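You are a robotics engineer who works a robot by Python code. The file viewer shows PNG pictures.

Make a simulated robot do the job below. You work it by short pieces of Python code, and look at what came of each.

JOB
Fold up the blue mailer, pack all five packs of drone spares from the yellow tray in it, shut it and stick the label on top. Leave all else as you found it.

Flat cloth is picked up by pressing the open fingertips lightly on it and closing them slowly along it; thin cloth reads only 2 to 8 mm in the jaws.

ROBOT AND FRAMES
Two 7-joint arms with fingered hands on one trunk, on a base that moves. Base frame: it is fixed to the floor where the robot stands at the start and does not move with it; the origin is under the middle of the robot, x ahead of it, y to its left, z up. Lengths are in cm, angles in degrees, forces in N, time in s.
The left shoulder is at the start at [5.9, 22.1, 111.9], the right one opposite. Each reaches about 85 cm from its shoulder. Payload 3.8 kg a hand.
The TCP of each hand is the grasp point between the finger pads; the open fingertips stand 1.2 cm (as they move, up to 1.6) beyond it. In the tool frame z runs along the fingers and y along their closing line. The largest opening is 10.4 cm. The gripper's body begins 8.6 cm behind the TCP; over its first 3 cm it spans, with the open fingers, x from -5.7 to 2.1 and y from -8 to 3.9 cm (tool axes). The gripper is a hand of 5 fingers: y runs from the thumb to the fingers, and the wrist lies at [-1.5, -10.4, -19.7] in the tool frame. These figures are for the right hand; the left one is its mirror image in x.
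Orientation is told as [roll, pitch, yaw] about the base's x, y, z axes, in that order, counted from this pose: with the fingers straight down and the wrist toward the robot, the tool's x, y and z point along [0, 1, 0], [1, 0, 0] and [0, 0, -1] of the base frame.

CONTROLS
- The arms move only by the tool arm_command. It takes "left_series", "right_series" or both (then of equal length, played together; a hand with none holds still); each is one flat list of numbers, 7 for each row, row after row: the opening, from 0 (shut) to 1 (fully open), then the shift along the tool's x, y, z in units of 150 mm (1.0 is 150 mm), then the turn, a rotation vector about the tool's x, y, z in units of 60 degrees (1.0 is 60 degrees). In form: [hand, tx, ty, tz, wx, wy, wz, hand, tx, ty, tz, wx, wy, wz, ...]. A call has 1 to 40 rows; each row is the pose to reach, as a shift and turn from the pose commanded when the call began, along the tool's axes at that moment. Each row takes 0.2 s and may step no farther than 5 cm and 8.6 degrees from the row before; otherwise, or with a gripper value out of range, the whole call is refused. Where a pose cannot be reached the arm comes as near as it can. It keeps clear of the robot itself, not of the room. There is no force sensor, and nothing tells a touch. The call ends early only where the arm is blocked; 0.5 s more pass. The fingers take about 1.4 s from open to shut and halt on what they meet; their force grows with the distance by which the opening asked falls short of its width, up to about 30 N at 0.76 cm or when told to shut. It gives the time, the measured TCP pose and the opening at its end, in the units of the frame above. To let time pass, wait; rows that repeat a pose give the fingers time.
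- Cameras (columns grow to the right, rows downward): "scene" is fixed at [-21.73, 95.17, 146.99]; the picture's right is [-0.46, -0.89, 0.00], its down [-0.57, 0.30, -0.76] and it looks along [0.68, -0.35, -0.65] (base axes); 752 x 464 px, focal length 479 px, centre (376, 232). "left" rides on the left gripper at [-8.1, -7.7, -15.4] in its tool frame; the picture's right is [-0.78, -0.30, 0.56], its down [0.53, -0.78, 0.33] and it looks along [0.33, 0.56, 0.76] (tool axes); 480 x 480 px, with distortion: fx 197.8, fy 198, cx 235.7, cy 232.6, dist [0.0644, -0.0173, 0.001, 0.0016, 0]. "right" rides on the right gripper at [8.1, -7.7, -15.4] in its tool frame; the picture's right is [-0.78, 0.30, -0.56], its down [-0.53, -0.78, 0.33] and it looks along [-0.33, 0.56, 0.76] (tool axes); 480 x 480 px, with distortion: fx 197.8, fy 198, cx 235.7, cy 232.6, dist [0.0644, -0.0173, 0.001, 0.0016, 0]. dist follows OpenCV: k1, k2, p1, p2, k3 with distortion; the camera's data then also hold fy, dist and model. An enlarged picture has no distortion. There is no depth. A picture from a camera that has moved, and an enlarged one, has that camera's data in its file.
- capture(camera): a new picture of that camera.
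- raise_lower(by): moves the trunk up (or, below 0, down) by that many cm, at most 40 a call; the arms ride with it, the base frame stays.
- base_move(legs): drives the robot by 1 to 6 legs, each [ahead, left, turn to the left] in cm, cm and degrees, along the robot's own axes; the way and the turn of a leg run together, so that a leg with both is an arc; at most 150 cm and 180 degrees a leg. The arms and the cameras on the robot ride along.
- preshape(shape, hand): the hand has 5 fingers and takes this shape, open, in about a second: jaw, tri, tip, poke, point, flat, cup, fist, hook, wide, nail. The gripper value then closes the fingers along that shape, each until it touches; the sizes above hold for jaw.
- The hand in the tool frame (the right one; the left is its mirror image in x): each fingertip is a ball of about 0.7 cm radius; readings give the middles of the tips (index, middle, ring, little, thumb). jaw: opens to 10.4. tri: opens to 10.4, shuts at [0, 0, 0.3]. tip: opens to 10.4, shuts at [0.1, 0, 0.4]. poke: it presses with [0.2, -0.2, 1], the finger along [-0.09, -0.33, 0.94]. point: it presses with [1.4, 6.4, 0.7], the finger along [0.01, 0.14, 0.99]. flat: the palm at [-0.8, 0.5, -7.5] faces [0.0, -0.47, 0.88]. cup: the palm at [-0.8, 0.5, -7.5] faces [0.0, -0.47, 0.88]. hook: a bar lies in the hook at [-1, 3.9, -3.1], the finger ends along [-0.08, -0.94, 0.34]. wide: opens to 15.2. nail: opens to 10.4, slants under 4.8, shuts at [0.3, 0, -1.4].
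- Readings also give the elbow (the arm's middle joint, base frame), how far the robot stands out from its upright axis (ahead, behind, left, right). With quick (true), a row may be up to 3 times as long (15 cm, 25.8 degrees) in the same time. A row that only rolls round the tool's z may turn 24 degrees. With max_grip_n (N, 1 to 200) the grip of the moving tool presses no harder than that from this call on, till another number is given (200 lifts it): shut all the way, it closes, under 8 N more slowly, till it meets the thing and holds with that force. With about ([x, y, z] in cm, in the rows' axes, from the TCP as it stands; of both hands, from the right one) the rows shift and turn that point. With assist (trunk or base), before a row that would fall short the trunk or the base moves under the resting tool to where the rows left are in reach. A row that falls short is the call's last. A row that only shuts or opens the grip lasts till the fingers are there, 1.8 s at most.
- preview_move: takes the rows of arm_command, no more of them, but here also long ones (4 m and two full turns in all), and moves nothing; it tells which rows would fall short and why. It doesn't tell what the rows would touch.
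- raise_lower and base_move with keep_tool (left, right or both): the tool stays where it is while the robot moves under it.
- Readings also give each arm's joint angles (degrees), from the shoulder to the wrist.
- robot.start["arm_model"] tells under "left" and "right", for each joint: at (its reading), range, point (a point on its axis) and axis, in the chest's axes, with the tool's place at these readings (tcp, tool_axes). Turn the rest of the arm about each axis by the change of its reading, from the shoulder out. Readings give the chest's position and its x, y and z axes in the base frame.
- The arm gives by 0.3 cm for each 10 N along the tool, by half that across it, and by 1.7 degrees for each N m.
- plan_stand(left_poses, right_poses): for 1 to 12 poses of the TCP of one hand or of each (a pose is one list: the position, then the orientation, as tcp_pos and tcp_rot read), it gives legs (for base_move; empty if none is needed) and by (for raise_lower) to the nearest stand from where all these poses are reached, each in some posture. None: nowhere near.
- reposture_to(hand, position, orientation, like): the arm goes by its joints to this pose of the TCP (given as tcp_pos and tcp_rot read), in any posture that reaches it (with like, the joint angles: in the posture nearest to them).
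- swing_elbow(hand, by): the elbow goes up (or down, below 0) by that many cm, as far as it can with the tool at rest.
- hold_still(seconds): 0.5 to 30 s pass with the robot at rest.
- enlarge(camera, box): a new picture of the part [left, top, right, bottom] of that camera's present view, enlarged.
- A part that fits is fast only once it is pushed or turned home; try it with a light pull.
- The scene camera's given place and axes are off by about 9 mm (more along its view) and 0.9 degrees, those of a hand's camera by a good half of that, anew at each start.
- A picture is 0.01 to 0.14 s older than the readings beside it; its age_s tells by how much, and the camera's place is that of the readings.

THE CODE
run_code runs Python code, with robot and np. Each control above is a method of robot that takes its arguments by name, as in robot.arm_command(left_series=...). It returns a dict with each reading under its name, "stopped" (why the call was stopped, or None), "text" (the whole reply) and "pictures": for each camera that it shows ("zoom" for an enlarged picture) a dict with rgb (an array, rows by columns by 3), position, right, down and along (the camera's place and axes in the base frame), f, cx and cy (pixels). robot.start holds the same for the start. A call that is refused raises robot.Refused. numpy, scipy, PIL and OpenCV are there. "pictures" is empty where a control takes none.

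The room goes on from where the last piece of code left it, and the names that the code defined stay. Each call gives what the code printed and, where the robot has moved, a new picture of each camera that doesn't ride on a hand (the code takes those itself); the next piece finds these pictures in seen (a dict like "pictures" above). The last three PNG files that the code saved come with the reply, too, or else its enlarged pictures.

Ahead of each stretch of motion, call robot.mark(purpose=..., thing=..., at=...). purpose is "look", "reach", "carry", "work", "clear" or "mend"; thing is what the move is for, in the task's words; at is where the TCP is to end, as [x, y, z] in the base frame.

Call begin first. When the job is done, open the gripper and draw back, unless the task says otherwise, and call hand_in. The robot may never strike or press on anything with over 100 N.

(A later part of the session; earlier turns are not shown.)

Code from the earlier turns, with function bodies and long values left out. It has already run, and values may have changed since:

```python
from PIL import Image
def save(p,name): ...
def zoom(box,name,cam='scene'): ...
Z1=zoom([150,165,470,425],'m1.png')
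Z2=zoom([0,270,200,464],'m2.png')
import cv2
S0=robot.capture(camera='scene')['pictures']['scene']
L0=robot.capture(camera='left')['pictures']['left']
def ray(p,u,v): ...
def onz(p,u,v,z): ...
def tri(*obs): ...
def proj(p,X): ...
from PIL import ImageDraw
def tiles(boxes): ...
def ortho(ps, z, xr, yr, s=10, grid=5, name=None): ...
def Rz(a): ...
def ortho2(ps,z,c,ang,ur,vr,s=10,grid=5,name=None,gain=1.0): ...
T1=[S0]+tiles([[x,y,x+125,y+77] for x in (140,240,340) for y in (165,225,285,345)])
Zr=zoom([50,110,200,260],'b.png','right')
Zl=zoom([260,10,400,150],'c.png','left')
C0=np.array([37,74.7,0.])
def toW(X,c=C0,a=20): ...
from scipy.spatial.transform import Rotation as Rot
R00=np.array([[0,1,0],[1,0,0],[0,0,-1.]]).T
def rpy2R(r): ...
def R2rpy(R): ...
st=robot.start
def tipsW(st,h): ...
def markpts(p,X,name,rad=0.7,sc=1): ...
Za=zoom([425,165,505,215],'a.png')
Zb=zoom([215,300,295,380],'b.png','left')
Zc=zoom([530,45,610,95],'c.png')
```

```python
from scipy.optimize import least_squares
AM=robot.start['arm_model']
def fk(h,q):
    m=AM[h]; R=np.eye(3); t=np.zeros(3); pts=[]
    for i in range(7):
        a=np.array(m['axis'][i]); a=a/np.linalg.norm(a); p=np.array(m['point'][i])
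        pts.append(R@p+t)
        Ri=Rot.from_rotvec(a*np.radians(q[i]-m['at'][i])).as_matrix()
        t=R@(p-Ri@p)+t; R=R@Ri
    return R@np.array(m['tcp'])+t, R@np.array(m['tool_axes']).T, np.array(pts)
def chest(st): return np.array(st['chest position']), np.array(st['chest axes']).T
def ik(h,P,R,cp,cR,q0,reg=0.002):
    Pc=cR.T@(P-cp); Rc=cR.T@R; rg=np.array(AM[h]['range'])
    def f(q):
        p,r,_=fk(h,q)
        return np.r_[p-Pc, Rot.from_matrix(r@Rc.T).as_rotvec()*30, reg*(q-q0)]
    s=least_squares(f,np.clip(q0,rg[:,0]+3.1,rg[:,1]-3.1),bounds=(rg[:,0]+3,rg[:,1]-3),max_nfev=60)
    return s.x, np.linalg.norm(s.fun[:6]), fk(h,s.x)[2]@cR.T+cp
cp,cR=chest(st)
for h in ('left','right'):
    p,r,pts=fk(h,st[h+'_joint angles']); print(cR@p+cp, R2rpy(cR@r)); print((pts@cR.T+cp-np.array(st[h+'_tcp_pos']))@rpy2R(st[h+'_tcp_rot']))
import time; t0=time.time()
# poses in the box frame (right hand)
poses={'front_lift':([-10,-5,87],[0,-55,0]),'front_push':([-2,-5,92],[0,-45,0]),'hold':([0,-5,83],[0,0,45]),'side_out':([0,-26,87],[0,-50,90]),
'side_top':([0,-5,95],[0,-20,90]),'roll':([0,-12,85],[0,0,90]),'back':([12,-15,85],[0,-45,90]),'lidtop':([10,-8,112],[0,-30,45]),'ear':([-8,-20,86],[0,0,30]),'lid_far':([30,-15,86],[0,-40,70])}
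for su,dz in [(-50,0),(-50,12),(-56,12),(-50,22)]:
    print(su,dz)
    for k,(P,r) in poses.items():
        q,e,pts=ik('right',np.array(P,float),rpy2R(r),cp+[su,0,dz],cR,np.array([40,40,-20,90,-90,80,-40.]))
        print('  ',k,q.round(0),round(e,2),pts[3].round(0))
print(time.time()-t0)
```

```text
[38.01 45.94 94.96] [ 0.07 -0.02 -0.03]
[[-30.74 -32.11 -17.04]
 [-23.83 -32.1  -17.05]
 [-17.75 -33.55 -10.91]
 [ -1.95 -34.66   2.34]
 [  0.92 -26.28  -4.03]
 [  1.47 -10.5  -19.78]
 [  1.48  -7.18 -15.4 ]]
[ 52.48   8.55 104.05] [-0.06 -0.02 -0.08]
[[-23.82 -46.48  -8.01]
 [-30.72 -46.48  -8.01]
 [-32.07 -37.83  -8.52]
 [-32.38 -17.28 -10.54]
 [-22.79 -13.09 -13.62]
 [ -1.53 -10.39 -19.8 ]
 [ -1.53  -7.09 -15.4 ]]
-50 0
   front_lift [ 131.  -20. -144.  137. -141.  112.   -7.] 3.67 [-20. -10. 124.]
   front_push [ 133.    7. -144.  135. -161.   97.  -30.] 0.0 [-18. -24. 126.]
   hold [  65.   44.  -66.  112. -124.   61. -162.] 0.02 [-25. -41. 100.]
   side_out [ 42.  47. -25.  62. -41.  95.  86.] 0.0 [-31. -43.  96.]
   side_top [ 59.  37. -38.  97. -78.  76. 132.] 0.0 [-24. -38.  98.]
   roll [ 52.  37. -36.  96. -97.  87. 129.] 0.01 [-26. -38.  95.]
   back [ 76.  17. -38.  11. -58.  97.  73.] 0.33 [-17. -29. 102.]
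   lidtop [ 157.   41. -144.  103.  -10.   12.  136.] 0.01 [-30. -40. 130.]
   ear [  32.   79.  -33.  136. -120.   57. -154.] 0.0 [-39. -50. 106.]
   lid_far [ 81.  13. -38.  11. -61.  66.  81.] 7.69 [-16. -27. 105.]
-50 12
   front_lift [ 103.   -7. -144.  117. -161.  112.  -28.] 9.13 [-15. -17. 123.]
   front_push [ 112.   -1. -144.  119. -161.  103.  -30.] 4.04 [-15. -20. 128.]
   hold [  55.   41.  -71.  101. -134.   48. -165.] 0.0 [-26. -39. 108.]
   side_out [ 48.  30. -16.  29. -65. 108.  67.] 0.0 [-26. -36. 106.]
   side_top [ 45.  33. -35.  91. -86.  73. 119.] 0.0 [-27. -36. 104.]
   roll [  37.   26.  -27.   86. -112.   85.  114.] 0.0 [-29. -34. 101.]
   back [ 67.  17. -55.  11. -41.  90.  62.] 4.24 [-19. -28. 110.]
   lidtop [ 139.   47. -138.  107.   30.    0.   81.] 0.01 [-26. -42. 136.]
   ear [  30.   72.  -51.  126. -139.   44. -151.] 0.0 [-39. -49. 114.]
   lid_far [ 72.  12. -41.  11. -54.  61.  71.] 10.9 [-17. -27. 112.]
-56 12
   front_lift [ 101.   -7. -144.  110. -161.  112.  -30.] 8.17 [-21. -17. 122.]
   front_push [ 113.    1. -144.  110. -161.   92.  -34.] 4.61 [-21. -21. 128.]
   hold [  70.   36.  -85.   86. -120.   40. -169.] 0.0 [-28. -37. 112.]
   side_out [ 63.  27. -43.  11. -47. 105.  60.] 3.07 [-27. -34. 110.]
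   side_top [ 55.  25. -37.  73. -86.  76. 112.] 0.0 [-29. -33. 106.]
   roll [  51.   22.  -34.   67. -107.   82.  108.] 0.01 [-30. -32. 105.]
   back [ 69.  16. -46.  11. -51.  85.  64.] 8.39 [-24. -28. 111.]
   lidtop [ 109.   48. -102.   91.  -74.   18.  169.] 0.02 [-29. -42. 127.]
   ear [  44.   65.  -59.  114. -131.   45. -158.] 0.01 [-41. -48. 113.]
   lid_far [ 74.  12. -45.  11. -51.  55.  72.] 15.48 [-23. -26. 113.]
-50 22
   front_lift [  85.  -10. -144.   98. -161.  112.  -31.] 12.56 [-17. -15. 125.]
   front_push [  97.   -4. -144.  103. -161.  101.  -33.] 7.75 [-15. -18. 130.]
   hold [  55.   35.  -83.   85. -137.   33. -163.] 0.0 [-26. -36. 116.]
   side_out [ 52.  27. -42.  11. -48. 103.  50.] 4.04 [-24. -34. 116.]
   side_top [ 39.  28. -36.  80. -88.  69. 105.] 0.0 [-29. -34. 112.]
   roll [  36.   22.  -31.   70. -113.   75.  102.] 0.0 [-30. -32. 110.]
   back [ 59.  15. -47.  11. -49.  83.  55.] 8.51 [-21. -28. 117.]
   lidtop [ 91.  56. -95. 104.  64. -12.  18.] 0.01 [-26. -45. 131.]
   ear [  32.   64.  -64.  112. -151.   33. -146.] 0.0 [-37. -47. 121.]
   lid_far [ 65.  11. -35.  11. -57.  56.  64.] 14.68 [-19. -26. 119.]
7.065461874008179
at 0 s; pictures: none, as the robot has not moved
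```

```python
def rod(a,t):
    K=np.array([[0,-a[2],a[1]],[a[2],0,-a[0]],[-a[1],a[0],0]]); return np.eye(3)+np.sin(t)*K+(1-np.cos(t))*K@K
AMn={h:dict(ax=np.array(AM[h]['axis'])/np.linalg.norm(AM[h]['axis'],axis=1)[:,None],pt=np.array(AM[h]['point']),at=np.array(AM[h]['at']),rg=np.array(AM[h]['range']),tcp=np.array(AM[h]['tcp']),R=np.array(AM[h]['tool_axes']).T) for h in AM}
def fkj(h,q):
    m=AMn[h]; R=np.eye(3); t=np.zeros(3); pts=np.zeros((7,3)); axs=np.zeros((7,3))
    for i in range(7):
        p=m['pt'][i]; pts[i]=R@p+t; axs[i]=R@m['ax'][i]
        Ri=rod(m['ax'][i],np.radians(q[i]-m['at'][i])); t=R@(p-Ri@p)+t; R=R@Ri
    P=R@m['tcp']+t
    J=np.vstack([np.cross(axs,P-pts).T,axs.T*25])
    return P,R@m['R'],pts,J
def rvec(R):
    return cv2.Rodrigues(np.ascontiguousarray(R))[0].ravel()
def ik2(h,P,R,cp,cR,q0,it=40,center=0.05):
    Pc=cR.T@(np.array(P)-cp); Rc=cR.T@R; rg=AMn[h]['rg']; q=np.array(q0,float); mid=rg.mean(1); hw=(rg[:,1]-rg[:,0])/2
    for k in range(it):
        p,r,pts,J=fkj(h,q); e=np.r_[Pc-p,rvec(Rc@r.T)*25]
        Ji=J.T@np.linalg.inv(J@J.T+4*np.eye(6)); dq=Ji@e
        if k<it-6:
            g=-((q-mid)/hw)**5*center*4; dq+=g-Ji@(J@g)
        n=np.abs(dq).max(); dq*=min(1,0.35/max(n,1e-9))
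        q=np.clip(q+np.degrees(dq),rg[:,0]+1,rg[:,1]-1)
    p,r,pts,J=fkj(h,q); e=np.r_[Pc-p,rvec(Rc@r.T)*25]
    return q,np.linalg.norm(e),pts@cR.T+cp,np.min(np.minimum(q-rg[:,0],rg[:,1]-q))
seedsR=[[0,40,-40,110,-120,80,150],[0,40,-40,110,60,-80,-30],[30,30,-20,90,-60,80,60],[20,30,-30,100,100,-70,-60],[0,40,-40,120,-60,-90,0],[0,40,-40,120,0,-60,0]]
for su,dz in [(-50,0),(-50,12),(-56,0),(-56,-8)]:
    print(su,dz)
    for k,(P,r) in poses.items():
        res=[ik2('right',P,rpy2R(r),cp+[su,0,dz],cR,s) for s in seedsR]
        res=[x for x in res if x[1]<0.3] or [min(res,key=lambda x:x[1])]
        neg=[x for x in res if x[0][5]<0] or res
        q,e,pts,mg=max(neg,key=lambda x:x[3])
        print('  ',k,q.round(0),round(e,2),'elb',pts[3].round(0),'mg',round(mg))
```

```text
-50 0
   front_lift [ -6.  29. -52. 134. -81. -59.  77.] 0.0 elb [-50. -34.  86.] mg 10
   front_push [ 13.  21. -45. 135. -44. -67.  51.] 0.0 elb [-40. -31.  84.] mg 9
   hold [ 46.  34. -43. 112.  47. -74.   7.] 0.0 elb [-27. -37.  93.] mg 32
   side_out [  39.   39.  -10.   62.  126. -100.  -89.] 0.0 elb [-31. -40.  93.] mg 15
   side_top [ 58.  36. -37.  97. 101. -77. -48.] 0.0 elb [-24. -38.  97.] mg 38
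   roll [ 61.  44. -50.  96.  92. -78. -51.] 0.0 elb [-25. -41.  99.] mg 37
   back [ 75.  16. -33.  11. -62.  98.  73.] 0.31 elb [-17. -29. 102.] mg 9
   lidtop [ 72.  38. -33. 103.  71. -64.   2.] 0.0 elb [-22. -39. 103.] mg 41
   ear [ 18.  70. -17. 136.  58. -64.  21.] 0.0 elb [-40. -49. 102.] mg 8
   lid_far [ 83.  10. -32.   5. -66.  71.  79.] 8.17 elb [-16. -26. 106.] mg 3
-50 12
   front_lift [ -14.   20.  -44.  113. -103.  -49.  103.] 0.0 elb [-54. -30.  97.] mg 31
   front_push [  2.  20. -43. 120. -62. -50.  70.] 0.0 elb [-46. -30.  96.] mg 24
   hold [ 31.  27. -40. 101.  37. -63.  -5.] 0.0 elb [-32. -34. 100.] mg 43
   side_out [  48.   31.  -19.   29.  118. -107. -113.] 0.0 elb [-26. -36. 106.] mg 8
   side_top [ 47.  35. -39.  91.  97. -70. -61.] 0.0 elb [-27. -37. 105.] mg 45
   roll [ 49.  38. -49.  86.  84. -71. -62.] 0.0 elb [-27. -38. 106.] mg 44
   back [  69.   13.  -29.    5.  112.  -94. -119.] 4.38 elb [-18. -27. 111.] mg 3
   lidtop [ 52.  38. -29. 107.  64. -55.  -5.] 0.0 elb [-26. -39. 108.] mg 37
   ear [  5.  57. -20. 126.  41. -55.  12.] 0.0 elb [-43. -46. 107.] mg 18
   lid_far [  72.    9.  -21.    7.  107.  -64. -110.] 10.99 elb [-17. -25. 113.] mg 5
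-56 0
   front_lift [  1.  24. -46. 128. -72. -53.  73.] 0.0 elb [-52. -32.  84.] mg 16
   front_push [ 26.  23. -45. 126. -36. -67.  56.] 0.0 elb [-41. -32.  86.] mg 18
   hold [ 57.  32. -50.  97.  53. -69.   3.] 0.0 elb [-30. -35.  96.] mg 46
   side_out [  60.   32.  -18.   33.  119. -107.  -98.] 0.0 elb [-29. -37.  98.] mg 8
   side_top [ 66.  29. -39.  79. 101. -80. -55.] 0.0 elb [-27. -35.  99.] mg 35
   roll [ 68.  35. -52.  78.  92. -81. -59.] 0.0 elb [-28. -37. 100.] mg 34
   back [ 81.  13. -36.   3. -62.  95.  72.] 4.99 elb [-22. -27. 105.] mg 1
   lidtop [ 77.  31. -34.  87.  71. -63.  -8.] 0.0 elb [-25. -36. 104.] mg 52
   ear [ 35.  61. -29. 124.  58. -68.  15.] 0.0 elb [-41. -47.  99.] mg 20
   lid_far [  82.    8.  -14.    8.   96.  -65. -100.] 12.66 elb [-22. -25. 106.] mg 6
-56 -8
   front_lift [  4.  19. -45. 139. -60. -57.  55.] 0.0 elb [-51. -30.  76.] mg 5
   front_push [ 40.  24. -47. 131. -24. -79.  51.] 0.0 elb [-35. -32.  81.] mg 13
   hold [ 69.  34. -53. 100.  61. -74.   7.] 0.0 elb [-27. -37.  92.] mg 41
   side_out [  59.   36.  -15.   49.  124. -103.  -84.] 0.0 elb [-30. -39.  90.] mg 12
   side_top [ 76.  29. -40.  78. 104. -83. -49.] 0.0 elb [-25. -35.  95.] mg 32
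   roll [ 78.  37. -55.  79.  98. -85. -53.] 0.0 elb [-26. -38.  96.] mg 30
   back [ 88.  14. -38.   3. -60.  98.  78.] 3.41 elb [-21. -27. 100.] mg 1
   lidtop [ 90.  29. -37.  79.  75. -68.  -7.] 0.0 elb [-24. -35. 102.] mg 47
   ear [ 51.  65. -33. 125.  69. -74.  18.] 0.0 elb [-39. -48.  95.] mg 19
   lid_far [ 89.   9. -23.   7. 103. -68. -94.] 11.58 elb [-21. -25. 101.] mg 5
at 0 s; pictures: none, as the robot has not moved
```

```python
FT=np.array([0,10.6,-1.9])
def tcp_for(pt,off,r): return np.array(pt,float)-rpy2R(r)@np.array(off,float)
P2={'front0':(tcp_for([-14,-3,80],FT,[0,-5,45]),[0,-5,45]),'front1':(tcp_for([-4,-3,87],FT,[0,-5,45]),[0,-5,45]),
'back0':(tcp_for([4,-12,83],FT,[0,-5,80]),[0,-5,80]),'back1':(tcp_for([-3,-9,90],FT,[0,-5,90]),[0,-5,90]),
'side0':(tcp_for([-14,-26,80],FT,[0,-5,50]),[0,-5,50]),'side1':(tcp_for([-8,-13,95],FT,[0,-5,90]),[0,-5,90]),
'roll':([-8,-12,85],[0,0,90]),'hold':([-7,-6,83],[0,0,55]),'earF':([-17,-18,86],[0,0,45]),'earB':([1,-18,86],[0,0,70]),'lidtop':([-2,-5,112],[0,-30,30]),'label':([-2,-54,89],[0,-60,-20])}
for su,dz in [(-50,0),(-50,7),(-53,0),(-53,7)]:
    print(su,dz)
    for k,(P,r) in P2.items():
        res=[ik2('right',P,rpy2R(r),cp+[su,0,dz],cR,s) for s in seedsR[1::2]]
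        res=[x for x in res if x[1]<0.3] or [min(res,key=lambda x:x[1])]
        neg=[x for x in res if x[0][5]<0] or res
        q,e,pts,mg=max(neg,key=lambda x:x[3])
        print('  ',k,q.round(0),round(e,2),'elb',pts[3].round(0),'mg',round(mg))
```

```text
-50 0
   front0 [-18.  58. -19. 143.  25. -53.  13.] 6.79 elb [-49. -46.  96.] mg 1
   front1 [ 21.  56. -29. 140.  48. -65.  13.] 0.0 elb [-38. -46.  95.] mg 4
   back0 [ 47.  50. -37.  87.  96. -74. -63.] 0.0 elb [-30. -43.  97.] mg 41
   back1 [ 51.  56. -38. 101. 103. -80. -59.] 0.0 elb [-31. -45. 100.] mg 35
   side0 [-33.  28.  40. 129.  81. -77. -59.] 0.0 elb [-59. -38.  92.] mg 15
   side1 [ 42.  69. -25. 111. 112. -82. -58.] 0.0 elb [-36. -49. 103.] mg 33
   roll [ 49.  53. -44. 115.  90. -75. -43.] 0.0 elb [-30. -44.  99.] mg 29
   hold [ 43.  45. -46. 124.  55. -70.   4.] 0.0 elb [-30. -41.  95.] mg 20
   earF [-19.  65.  16. 143.  64. -65.   3.] 6.08 elb [-47. -49. 100.] mg 1
   earB [ 52.  52. -39. 102.  86. -74. -37.] 0.0 elb [-29. -44.  99.] mg 41
   lidtop [ 69.  41. -34. 134.  48. -81.  39.] 0.0 elb [-23. -40. 102.] mg 10
   label [-18.  24.  34. 112. -17.  -1.  51.] 0.0 elb [-54. -35.  88.] mg 32
-50 7
   front0 [-12.  57. -32. 138.  17. -42.  16.] 0.0 elb [-48. -46. 102.] mg 6
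   front1 [  7.  47. -25. 134.  39. -61.   2.] 0.0 elb [-42. -42.  98.] mg 10
   back0 [ 43.  46. -38.  80.  94. -70. -71.] 0.0 elb [-30. -42. 102.] mg 45
   back1 [ 44.  54. -39.  97.  99. -75. -66.] 0.0 elb [-32. -45. 105.] mg 40
   side0 [-34.  30.  31. 120.  79. -67. -67.] 0.0 elb [-59. -38. 100.] mg 24
   side1 [ 33.  67. -26. 110. 107. -77. -64.] 0.0 elb [-37. -48. 108.] mg 34
   roll [ 41.  51. -44. 111.  84. -71. -49.] 0.0 elb [-32. -43. 103.] mg 33
   hold [ 27.  37. -38. 119.  45. -68.  -7.] 0.0 elb [-35. -38.  96.] mg 25
   earF [-20.  66.   2. 143.  52. -54.   2.] 0.96 elb [-47. -49. 107.] mg 1
   earB [ 44.  48. -38.  98.  81. -69. -42.] 0.0 elb [-31. -43. 103.] mg 46
   lidtop [ 50.  37. -29. 139.  36. -78.  32.] 0.0 elb [-27. -39. 102.] mg 5
   label [  0.   1.  45. 101. 104. -24. -94.] 0.0 elb [-47. -25.  90.] mg 24
-53 0
   front0 [ -8.  54. -22. 143.  31. -56.   9.] 2.19 elb [-50. -45.  94.] mg 1
   front1 [ 27.  54. -32. 134.  50. -65.  11.] 0.0 elb [-39. -45.  95.] mg 10
   back0 [ 53.  45. -39.  78.  95. -76. -66.] 0.0 elb [-31. -42.  98.] mg 39
   back1 [ 56.  52. -41.  93. 102. -82. -61.] 0.0 elb [-31. -44. 100.] mg 33
   side0 [-30.  35.  36. 126.  82. -73. -55.] 0.0 elb [-60. -40.  93.] mg 18
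   side1 [ 51.  64. -32. 104. 110. -84. -59.] 0.0 elb [-36. -48. 103.] mg 31
   roll [ 54.  50. -46. 108.  91. -77. -46.] 0.0 elb [-31. -43.  99.] mg 36
   hold [ 47.  43. -47. 118.  57. -70.   1.] 0.0 elb [-32. -40.  95.] mg 26
   earF [ -3.  72.   2. 143.  66. -60.   6.] 1.01 elb [-46. -50. 103.] mg 1
   earB [ 57.  48. -42.  94.  86. -75. -40.] 0.0 elb [-30. -42.  99.] mg 40
   lidtop [ 74.  43. -39. 129.  49. -75.  38.] 0.0 elb [-26. -41. 104.] mg 15
   label [ -6.  18.  35. 108.  68.  -8. -42.] 0.0 elb [-52. -33.  85.] mg 36
-53 7
   front0 [-13.  47. -25. 135.  26. -48.   1.] 0.0 elb [-53. -43.  99.] mg 9
   front1 [ 13.  44. -27. 128.  42. -62.  -0.] 0.0 elb [-43. -41.  97.] mg 16
   back0 [ 49.  41. -40.  71.  93. -72. -74.] 0.0 elb [-31. -40. 102.] mg 43
   back1 [ 49.  49. -41.  89.  98. -77. -68.] 0.0 elb [-32. -43. 105.] mg 38
   side0 [-31.  38.  26. 117.  82. -62. -63.] 0.0 elb [-60. -41. 101.] mg 27
   side1 [ 41.  62. -32. 103. 106. -79. -65.] 0.0 elb [-37. -47. 108.] mg 36
   roll [ 46.  47. -46. 104.  85. -72. -52.] 0.0 elb [-33. -42. 103.] mg 40
   hold [ 32.  35. -40. 113.  48. -67.  -9.] 0.0 elb [-35. -38.  97.] mg 31
   earF [ -7.  64.  -7. 139.  55. -56.   1.] 0.0 elb [-48. -48. 106.] mg 5
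   earB [ 49.  44. -40.  90.  81. -70. -46.] 0.0 elb [-31. -41. 103.] mg 45
   lidtop [ 51.  34. -29. 133.  36. -76.  28.] 0.0 elb [-29. -37. 102.] mg 11
   label [  4.   3.  43.  97. 102. -22. -94.] 0.0 elb [-48. -25.  90.] mg 26
at 0 s; pictures: none, as the robot has not moved
```

```python
def show(r):
    for h in ('left','right'):
        print(h,r[h+'_tcp_pos'],r[h+'_tcp_rot'],'w',r[h+'_grip_width'],r[h+'_shape'],'q',r[h+'_joint angles'])
    print('t',r['t'],'stopped',r['stopped'],'base',r['robot x, y, heading'],'chest',r['chest position'],r['chest axes'][0])
robot.mark(purpose='reach',thing='blue mailer',at=[32.5,81.6,112])
r=robot.raise_lower(by=8); show(r)
r=robot.base_move(legs=[[-1.9,55.2,22.8]]); show(r); print(r['text'])
st1=r
L1=robot.capture(camera='left')['pictures']['left']; R1=robot.capture(camera='right')['pictures']['right']
save(L1,'l.png'); save(R1,'r.png')
```

```text
left [38.01, 45.97, 102.76] [0.2, 0.2, 0.0] w 10.36 jaw q [-2.5, 44.4, 42.6, 122.8, 57.9, -97.5, -1.8]
right [52.57, 8.69, 111.88] [0.3, 0.0, 0.0] w 10.35 jaw q [109.1, 9.6, -87.7, 85.4, -112.1, 86.5, -103.8]
t 1.5 stopped None base [-0.15, 0.33, 0.2] chest [-0.44, 0.03, 120.77] [0.9964, 0.0, -0.0851]
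left [4.65, 109.62, 102.78] [0.0, 0.1, 22.7] w 10.36 jaw q [-2.5, 44.3, 42.7, 122.8, 58.0, -97.6, -1.8]
right [32.57, 80.67, 112.05] [0.2, 0.0, 22.8] w 10.35 jaw q [109.2, 9.5, -87.7, 85.3, -112.1, 86.6, -103.9]
t 6.0 stopped None base [-12.41, 52.21, 23.0] chest [-12.78, 52.28, 120.7] [0.9185, 0.3863, -0.0845]
t: 6.0
left_tcp_pos: [4.65, 109.62, 102.78]
left_tcp_rot: [0.0, 0.1, 22.7]
left_grip_width: 10.36
left_shape: jaw
left_fingertips: [[-0.56, 5.8, 0.31], [1.11, 5.99, 0.34], [2.79, 5.97, -0.01], [4.29, 5.7, -1.91], [0.02, -5.87, 0.18]]
left_joint angles: [-2.5, 44.3, 42.7, 122.8, 58.0, -97.6, -1.8]
left_elbow: [-26.63, 94.13, 101.0]
right_tcp_pos: [32.57, 80.67, 112.05]
right_tcp_rot: [0.2, 0.0, 22.8]
right_grip_width: 10.35
right_shape: jaw
right_fingertips: [[0.63, 5.75, 0.29], [-1.09, 5.86, 0.43], [-2.79, 5.95, -0.03], [-4.3, 5.73, -1.87], [0.01, -5.98, 0.2]]
right_joint angles: [109.2, 9.5, -87.7, 85.3, -112.1, 86.6, -103.9]
right_elbow: [25.99, 42.75, 127.72]
trunk travel left (down, up): [-27.9, 17.8]
robot x, y, heading: [-12.41, 52.21, 23.0]
stands out: [60.1, 33.5, 52.1, 33.2]
chest position: [-12.78, 52.28, 120.7]
chest axes: [[0.9185, 0.3863, -0.0845], [-0.3877, 0.9218, 0.0002], [0.078, 0.0326, 0.9964]]
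at 6 s; pictures: scene, l.png, r.png
```

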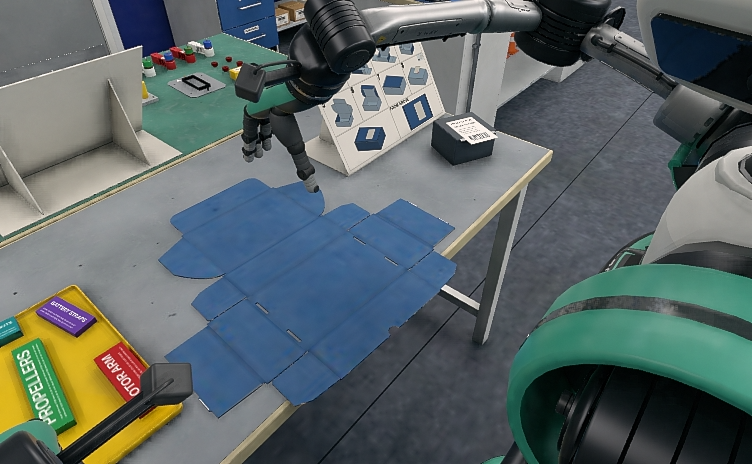

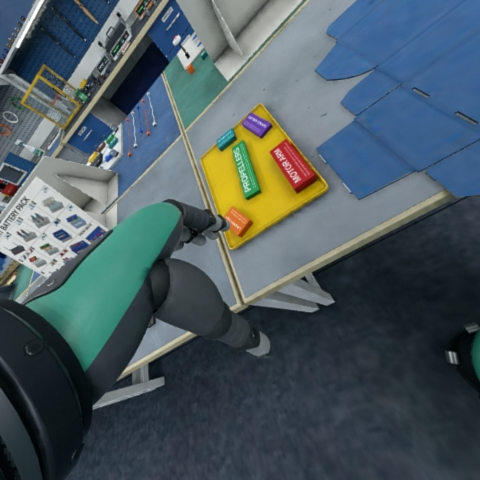

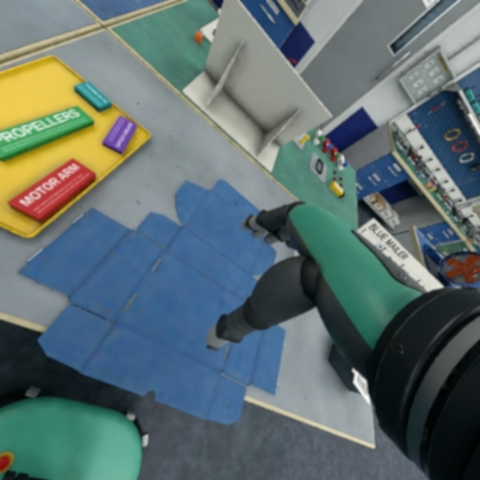

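```python
ZL1=zoom([300,40,480,220],'a.png','left'); ZR1=zoom([10,170,190,400],'b.png','right'); ZR2=zoom([130,280,300,450],'c.png','right')
ZS1=robot.enlarge(camera='scene',box=[230,80,340,205])['pictures']['zoom']
ZT=robot.enlarge(camera='left',box=[190,100,340,255])['pictures']['zoom']
ZT2=robot.enlarge(camera='right',box=[0,50,170,240])['pictures']['zoom']
```

```text
at 6 s; pictures: a.png, b.png, c.png
```

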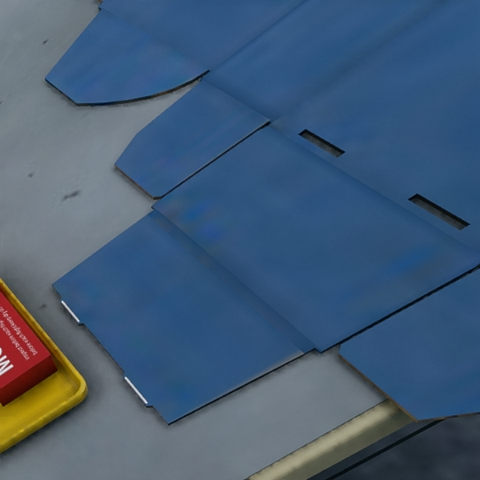

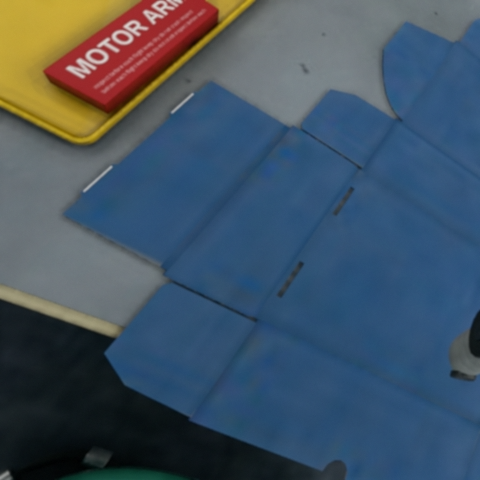

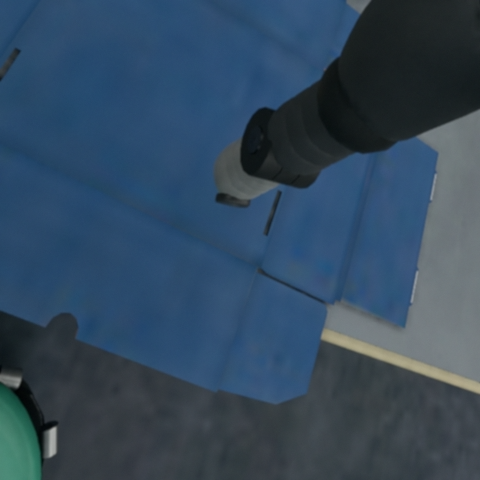

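```python
ZS2=zoom([420,105,510,170],'a.png'); markpts(ZS1,tipsW(st1,'right'),'b.png')
ZR3=zoom([195,310,255,370],'c.png','right'); markpts(ZR3,tipsW(st1,'right'),'c.png')
```

```text
at 6 s; pictures: a.png, b.png, c.png
```

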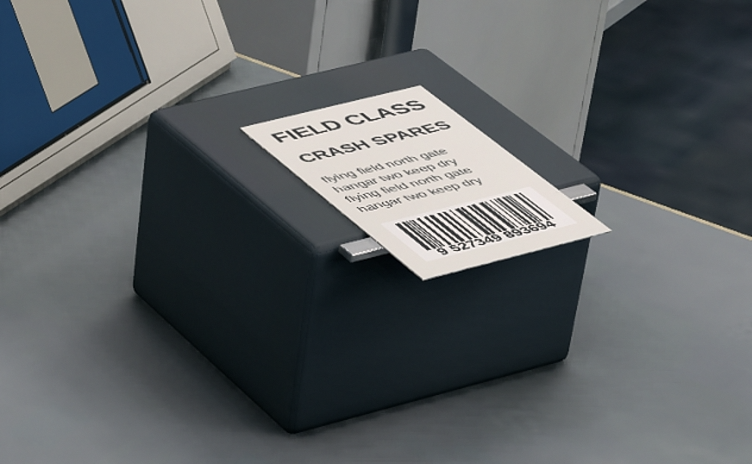

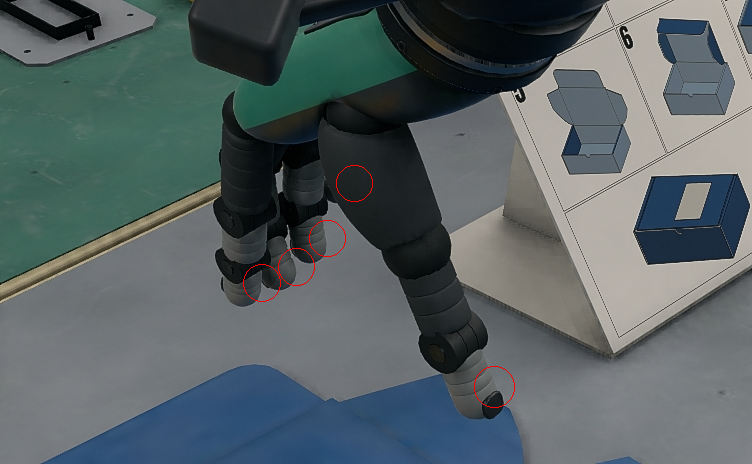

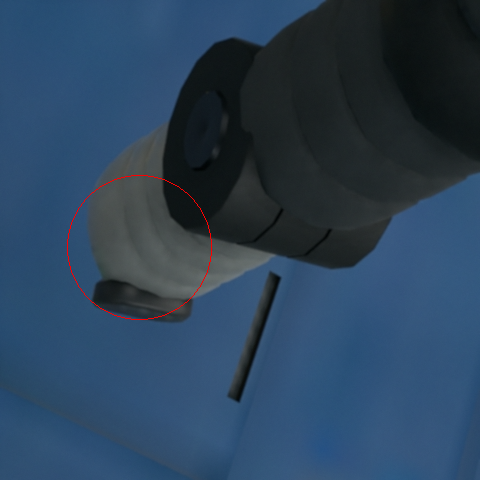

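```python
def mk(p,f,cx,cy): return dict(position=p['position'],right=p['right'],down=p['down'],along=p['along'],f=f,cx=cx,cy=cy)
oZa=mk(S0,1932.6,248.9,189.6); oZb=mk(L0,490.5,205.6,80.5); oZc=mk(L0,408.3,349.3,-11.2)
def corr(p,d):
    A=np.array([p['right'],p['down'],p['along']]).T
    A2=A@Rot.from_rotvec(np.radians(d[3:])).as_matrix()
    q=dict(p); q['position']=np.array(p['position'])+A@d[:3]; q['right'],q['down'],q['along']=A2.T; return q
S_,L_,R_='scene','left','right'
FE={'A':[(S_,oZa,349,54),(L_,oZb,203,51),(R_,ZR2,437,153)],'B':[(S_,oZa,569,175),(L_,oZb,346,183),(R_,ZR2,404,327)],
'C':[(S_,oZa,574,318),(L_,oZb,330,396),(R_,ZR2,306,394)],'D':[(S_,oZa,380,343),(L_,oZb,178,392),(R_,ZR2,260,270)],'E':[(S_,oZa,565,361),(L_,oZb,315,451),(R_,ZR2,276,404)],
'F':[(S_,Z2,393,206),(L_,ZL1,52,286),(R_,ZR1,210,81)],'G':[(S_,Z2,521,351),(L_,ZL1,168,421),(R_,ZR1,64,215)],'H':[(S_,Z2,627,91),(L_,ZL1,322,143),(R_,ZR1,343,201)],
'I':[(S_,Z2,703,157),(L_,ZL1,439,212),(R_,ZR1,290,279),(L_,oZc,123,407)],'J':[(S_,oZa,309,307),(R_,ZR2,272,213)],'K':[(S_,Z1,105,169),(L_,ZL1,45,79),(R_,ZR1,406,21)],
'l1':[(R_,Zr,215,375),(L_,Zl,394,139),(S_,ZS2,611,231)],'l2':[(R_,Zr,33,267),(L_,Zl,195,300),(S_,ZS2,422,280)],'l3':[(R_,Zr,219,120),(L_,Zl,75,194),(S_,ZS2,239,126)],'l4':[(R_,Zr,351,218),(L_,Zl,226,59),(S_,ZS2,420,84)]}
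tl,tr,tr1=tipsW(st,'left'),tipsW(st,'right'),tipsW(st1,'right')
KN=[(S_,Za,481,350,tl[4],.15),(S_,Za,36,74,tl[1],.1),(S_,Za,104,71,tl[2],.1),(S_,Zc,484,379,tr[4],.15),(S_,Zc,112,214,tr[0],.1),(S_,ZS1,476,395,tr1[4],.15),(S_,ZS1,242,288,tr1[0],.1),(S_,ZS1,308,244,tr1[2],.1),
    (R_,ZR3,168,222,tr1[4],.15),(L_,Zb,265,272,tl[4],.15)]
names=list(FE); X0=np.array([tri(*[o[1:] for o in FE[n]])[0] for n in names])
def dist_ray(p,u,v,X):
    o,d=ray(p,u,v); e=X-o; return e-d*(e@d)
def res(x):
    D={S_:x[:6],L_:x[6:12],R_:x[12:18]}; z=x[18]; X=x[19:].reshape(-1,3); out=[]
    for n,Xi in zip(names,X):
        for c,p,u,v in FE[n]: out+=list(dist_ray(corr(p,D[c]),u,v,Xi)/0.1)
        if n.isupper(): out.append((Xi[2]-z)/0.05)
    for c,p,u,v,Xk,s in KN: out+=list(dist_ray(corr(p,D[c]),u,v,Xk)/s)
    out+=list(x[:6]/np.array([.5,.5,.8,.55,.55,.55]))+list(x[6:18]/0.35)
    return np.array(out)
s=least_squares(res,np.r_[np.zeros(18),82.2,X0.ravel()])
CAL={S_:s.x[:6],L_:s.x[6:12],R_:s.x[12:18]}; print(CAL,s.x[18],np.sqrt(np.mean(s.fun**2)),np.abs(s.fun).max())
cov=np.linalg.inv(s.jac.T@s.jac); print('sd z',np.sqrt(cov[18,18]))
PT=dict(zip(names,s.x[19:].reshape(-1,3)))
for n in names: print(n,PT[n])
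```

```text
{'scene': array([ 0.34, -0.73,  0.55, -0.35,  0.19, -0.12]), 'left': array([ 0.03, -0.31,  0.07,  0.73,  0.44,  0.48]), 'right': array([-0.2 , -0.24, -0.81,  0.14,  0.58, -0.02])} 82.19301704073636 1.493036810727633 12.473399711558457
sd z 0.10495658107792508
A [53.75 48.77 82.2 ]
B [39.49 43.74 82.18]
C [30.38 49.65 82.2 ]
D [33.37 58.74 82.2 ]
E [28.42 51.57 82.17]
F [ 34.45 103.33  82.19]
G [20.29 98.18 82.2 ]
H [37.   86.42 82.2 ]
I [28.79 83.54 82.2 ]
J [36.95 60.57 82.2 ]
K [ 58.17 100.73  82.19]
l1 [56.13 20.75 89.48]
l2 [56.33 28.42 89.52]
l3 [67.79 27.96 89.64]
l4 [67.45 20.38 89.62]
at 6 s; pictures: none, as the robot has not moved
```

```python
def report(x):
    D={S_:x[:6],L_:x[6:12],R_:x[12:18]}; X=x[19:].reshape(-1,3)
    for n,Xi in zip(names,X): print(n,[(c[0],round(float(np.linalg.norm(dist_ray(corr(p,D[c]),u,v,Xi))),2)) for c,p,u,v in FE[n]])
    for c,p,u,v,Xk,s_ in KN: print(c,dist_ray(corr(p,D[c]),u,v,Xk))
report(s.x)
s=least_squares(res,s.x,loss='cauchy',f_scale=1.5); print(s.x[:19]); report(s.x)
```

```text
A [('s', 0.07), ('l', 0.04), ('r', 0.09)]
B [('s', 0.06), ('l', 0.01), ('r', 0.06)]
C [('s', 0.08), ('l', 0.04), ('r', 0.05)]
D [('s', 0.06), ('l', 0.06), ('r', 0.1)]
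E [('s', 0.1), ('l', 0.08), ('r', 0.01)]
F [('s', 0.07), ('l', 0.06), ('r', 0.02)]
G [('s', 0.02), ('l', 0.02), ('r', 0.03)]
H [('s', 0.0), ('l', 0.04), ('r', 0.04)]
I [('s', 0.01), ('l', 0.05), ('r', 0.06), ('l', 0.04)]
J [('s', 0.04), ('r', 0.04)]
K [('s', 0.03), ('l', 0.04), ('r', 0.01)]
l1 [('r', 0.01), ('l', 0.02), ('s', 0.02)]
l2 [('r', 0.01), ('l', 0.02), ('s', 0.01)]
l3 [('r', 0.06), ('l', 0.05), ('s', 0.01)]
l4 [('r', 0.01), ('l', 0.03), ('s', 0.04)]
scene [0.1  0.04 0.06]
scene [-0.65 -1.15  0.19]
scene [ 0.77  1.25 -0.17]
scene [-0.03 -0.02 -0.02]
scene [-0.06 -0.06  0.01]
scene [-0.01 -0.01 -0.01]
scene [-0.01 -0.04  0.  ]
scene [ 0.01 -0.05  0.04]
right [-0.18  0.04 -0.08]
left [0.03 0.07 0.04]
[ 0.48 -0.76  0.42 -0.38  0.13 -0.12  0.04 -0.22  0.04  0.77  0.4   0.46 -0.27 -0.2  -0.93  0.18  0.65 -0.02 82.23]
A [('s', 0.07), ('l', 0.04), ('r', 0.07)]
B [('s', 0.07), ('l', 0.01), ('r', 0.05)]
C [('s', 0.07), ('l', 0.02), ('r', 0.05)]
D [('s', 0.07), ('l', 0.05), ('r', 0.1)]
E [('s', 0.11), ('l', 0.09), ('r', 0.01)]
F [('s', 0.06), ('l', 0.05), ('r', 0.02)]
G [('s', 0.01), ('l', 0.03), ('r', 0.03)]
H [('s', 0.0), ('l', 0.04), ('r', 0.04)]
I [('s', 0.01), ('l', 0.04), ('r', 0.06), ('l', 0.02)]
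J [('s', 0.03), ('r', 0.03)]
K [('s', 0.02), ('l', 0.02), ('r', 0.0)]
l1 [('r', 0.01), ('l', 0.02), ('s', 0.02)]
l2 [('r', 0.01), ('l', 0.01), ('s', 0.01)]
l3 [('r', 0.05), ('l', 0.04), ('s', 0.01)]
l4 [('r', 0.0), ('l', 0.03), ('s', 0.03)]
scene [0.14 0.08 0.06]
scene [-0.63 -1.12  0.19]
scene [ 0.8   1.28 -0.17]
scene [-0.    0.01 -0.02]
scene [-0.04 -0.04  0.01]
scene [ 0.    0.03 -0.01]
scene [-0.01 -0.02 -0.01]
scene [ 0.01 -0.02  0.02]
right [-0.09  0.04 -0.05]
left [0.1  0.04 0.03]
at 6 s; pictures: none, as the robot has not moved
```

```python
KN[1]=(S_,Za,36,74,tl[2],.1); KN[2]=(S_,Za,104,71,tl[1],.1)
s=least_squares(res,s.x); print(s.x[:19],np.abs(s.fun).max())
CAL={S_:s.x[:6],L_:s.x[6:12],R_:s.x[12:18]}; ZB=s.x[18]; PT=dict(zip(names,s.x[19:].reshape(-1,3)))
ANG=22.8; OW=np.array([37.35,73.6,0.]); RW=Rz(ANG)
def W(X): return (np.array(X,float)-OW)@RW
def B(X): return np.array(X,float)@RW.T+OW
def camW(p,c):
    q=corr(p,CAL[c]); q['position']=W(q['position'])
    for k in ('right','down','along'): q[k]=q[k]@RW
    return q
def cap(c,name=None):
    p=camW(robot.capture(camera=c)['pictures'][c],c)
    if name: save(p,name)
    return p
def zm(c,box,name=None):
    p=camW(robot.enlarge(camera=c,box=[int(b) for b in box])['pictures']['zoom'],c)
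    if name: save(p,name)
    return p
for n in names: print(n,W(PT[n]))
T1w=[camW(p,S_) for p in T1]
ortho2(T1w,ZB,(0,0),0,(-20,42),(-32,32),s=18,name='o.png',gain=1.3)
ZTw=camW(ZT,L_); ZT2w=camW(ZT2,R_); save(ZTw,'a.png'); save(ZT2w,'b.png')
```

```text
[ 0.44 -0.71  0.47 -0.34  0.13 -0.11  0.03 -0.29  0.07  0.72  0.41  0.46 -0.2  -0.25 -0.85  0.16  0.57 -0.02 82.2 ] 2.4283597430837274
A [  5.5  -29.21  82.2 ]
B [ -9.6  -28.32  82.19]
C [-15.71 -19.35  82.2 ]
D [ -9.43 -12.13  82.21]
E [-16.78 -16.83  82.17]
F [ 8.85 28.58 82.2 ]
G [-6.22 29.32 82.2 ]
H [ 4.65 11.99 82.2 ]
I [-4.05 12.51 82.2 ]
J [ -5.42 -11.83  82.2 ]
K [29.74 16.99 82.2 ]
l1 [ -3.16 -55.96  89.48]
l2 [ -0.   -48.97  89.53]
l3 [ 10.39 -53.83  89.66]
l4 [  7.14 -60.7   89.63]
at 6 s; pictures: o.png, a.png, b.png
```

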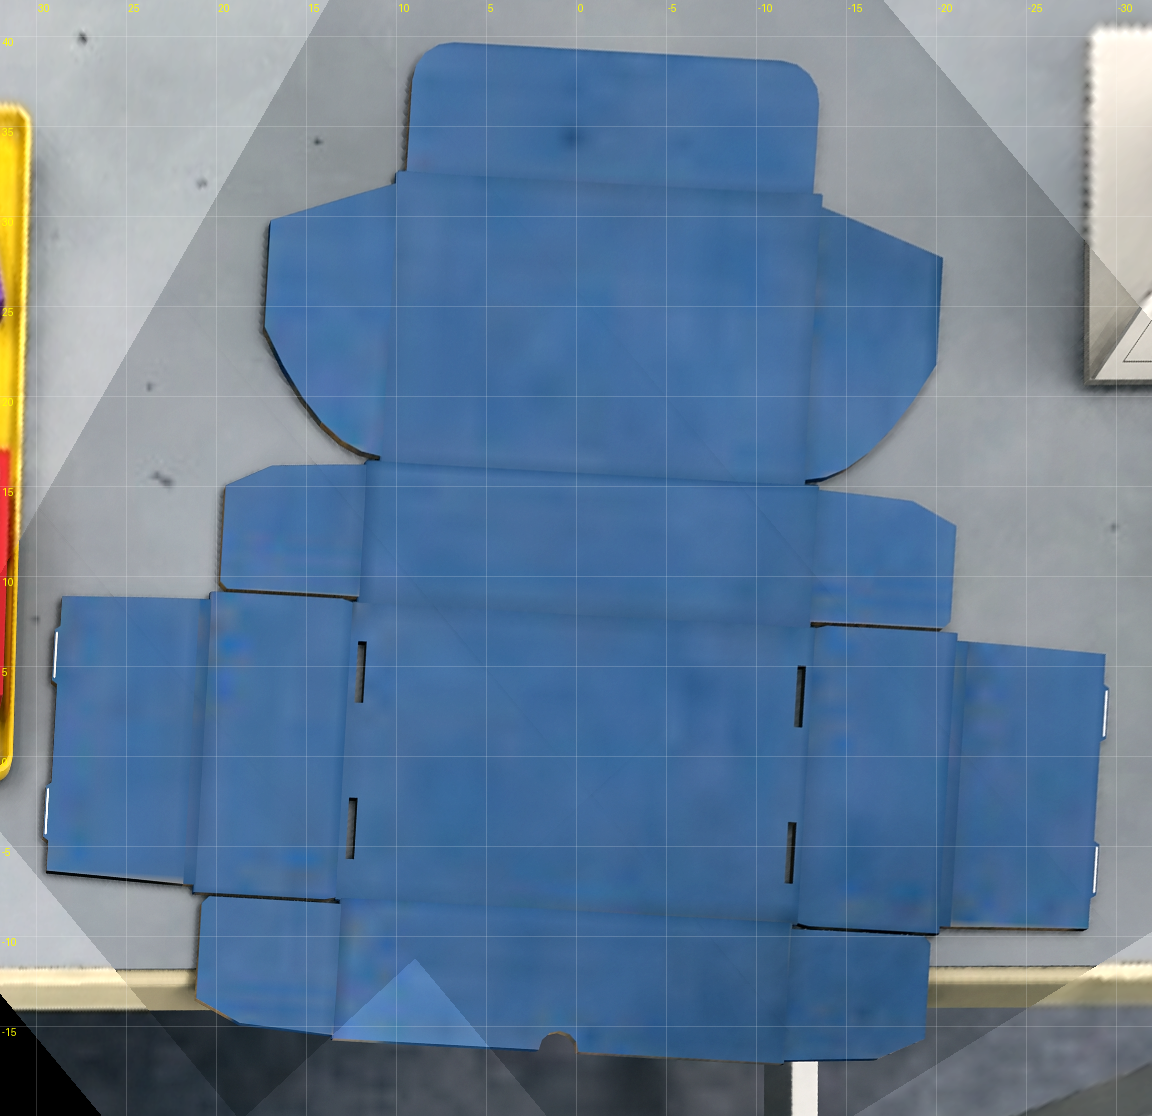

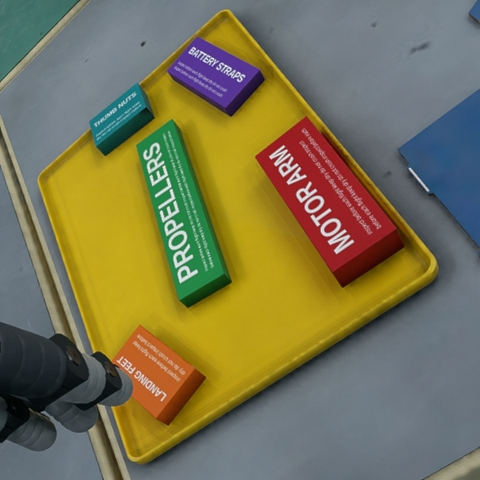

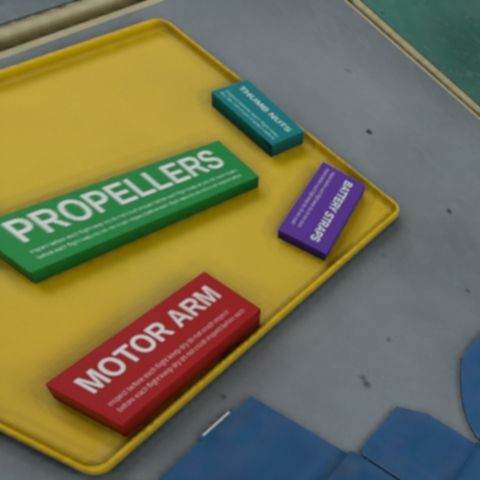

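```python
Z2w=camW(Z2,S_)
PK={'motor':[((255,156),(204,272),(223,213)),((306,116),(259,310),(291,170)),((396,228),(118,428),(396,289)),((333,274),(47,383),(325,341))],
'prop':[((136,145),(219,141),(26,192)),((171,119),(258,173),(93,162)),((226,270),(30,276),(178,357)),((181,301),None,(102,401))],
'straps':[((167,70),(327,161),(85,100)),((198,38),(364,179),(136,63)),((260,70),(321,251),(228,113)),((226,108),(278,231),(178,153))],
'nuts':[((89,121),(243,80),None),((138,82),(302,126),(34,110)),((148,106),(271,146),(48,144)),((97,145),(211,93),None)]}
for k,v in PK.items():
    Xs=[]
    for a,b,c in v:
        X,e=tri(*[(p,*uv) for p,uv in ((ZTw,a),(ZT2w,b),(Z2w,c)) if uv]); Xs.append(X); print(k,X,np.round(e,2))
    Xs=np.array(Xs); print('  centre',Xs.mean(0),'sides',np.linalg.norm(Xs-np.roll(Xs,1,0),axis=1))
ZF=zm('left',[215,198,262,245],'a.png')
ZF2=zm('scene',[0,430,60,464],'b.png')
ortho2([ZTw],84.5,(0,0),0,(-12,42),(25,68),s=14,name='o.png')
```

```text
motor [14.85 36.26 84.55] [0.04 0.02 0.03]
motor [14.54 31.82 84.68] [0.07 0.03 0.04]
motor [ 1.54 32.21 84.61] [0.11 0.02 0.09]
motor [ 2.02 36.73 84.15] [0.07 0.15 0.09]
  centre [ 8.24 34.26 84.5 ] sides [12.85  4.45 13.01  4.57]
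prop [27.09 43.74 83.77] [0.08 0.07 0.04]
prop [26.44 39.94 83.83] [0.06 0.14 0.18]
prop [ 7.94 42.54 83.85] [0.15 0.05 0.13]
prop [ 8.83 46.64 83.41] [0.03 0.03]
  centre [17.57 43.22 83.72] sides [18.5   3.85 18.68  4.22]
straps [33.32 37.89 83.25] [0.13 0.08 0.2 ]
straps [33.51 34.17 83.75] [0.2  0.44 0.26]
straps [23.17 32.08 84.07] [0.06 0.14 0.09]
straps [22.93 35.79 83.49] [0.06 0.07 0.02]
  centre [28.24 34.98 83.64] sides [10.61  3.76 10.55  3.77]
nuts [34.06 46.49 84.5 ] [0.1 0.1]
nuts [33.66 40.68 84.39] [0.07 0.27 0.2 ]
nuts [29.94 41.12 84.04] [0.07 0.02 0.07]
nuts [30.71 46.95 84.13] [0.07 0.07]
  centre [32.09 43.81 84.27] sides [3.4  5.82 3.76 5.89]
at 6 s; pictures: a.png, b.png, o.png
```

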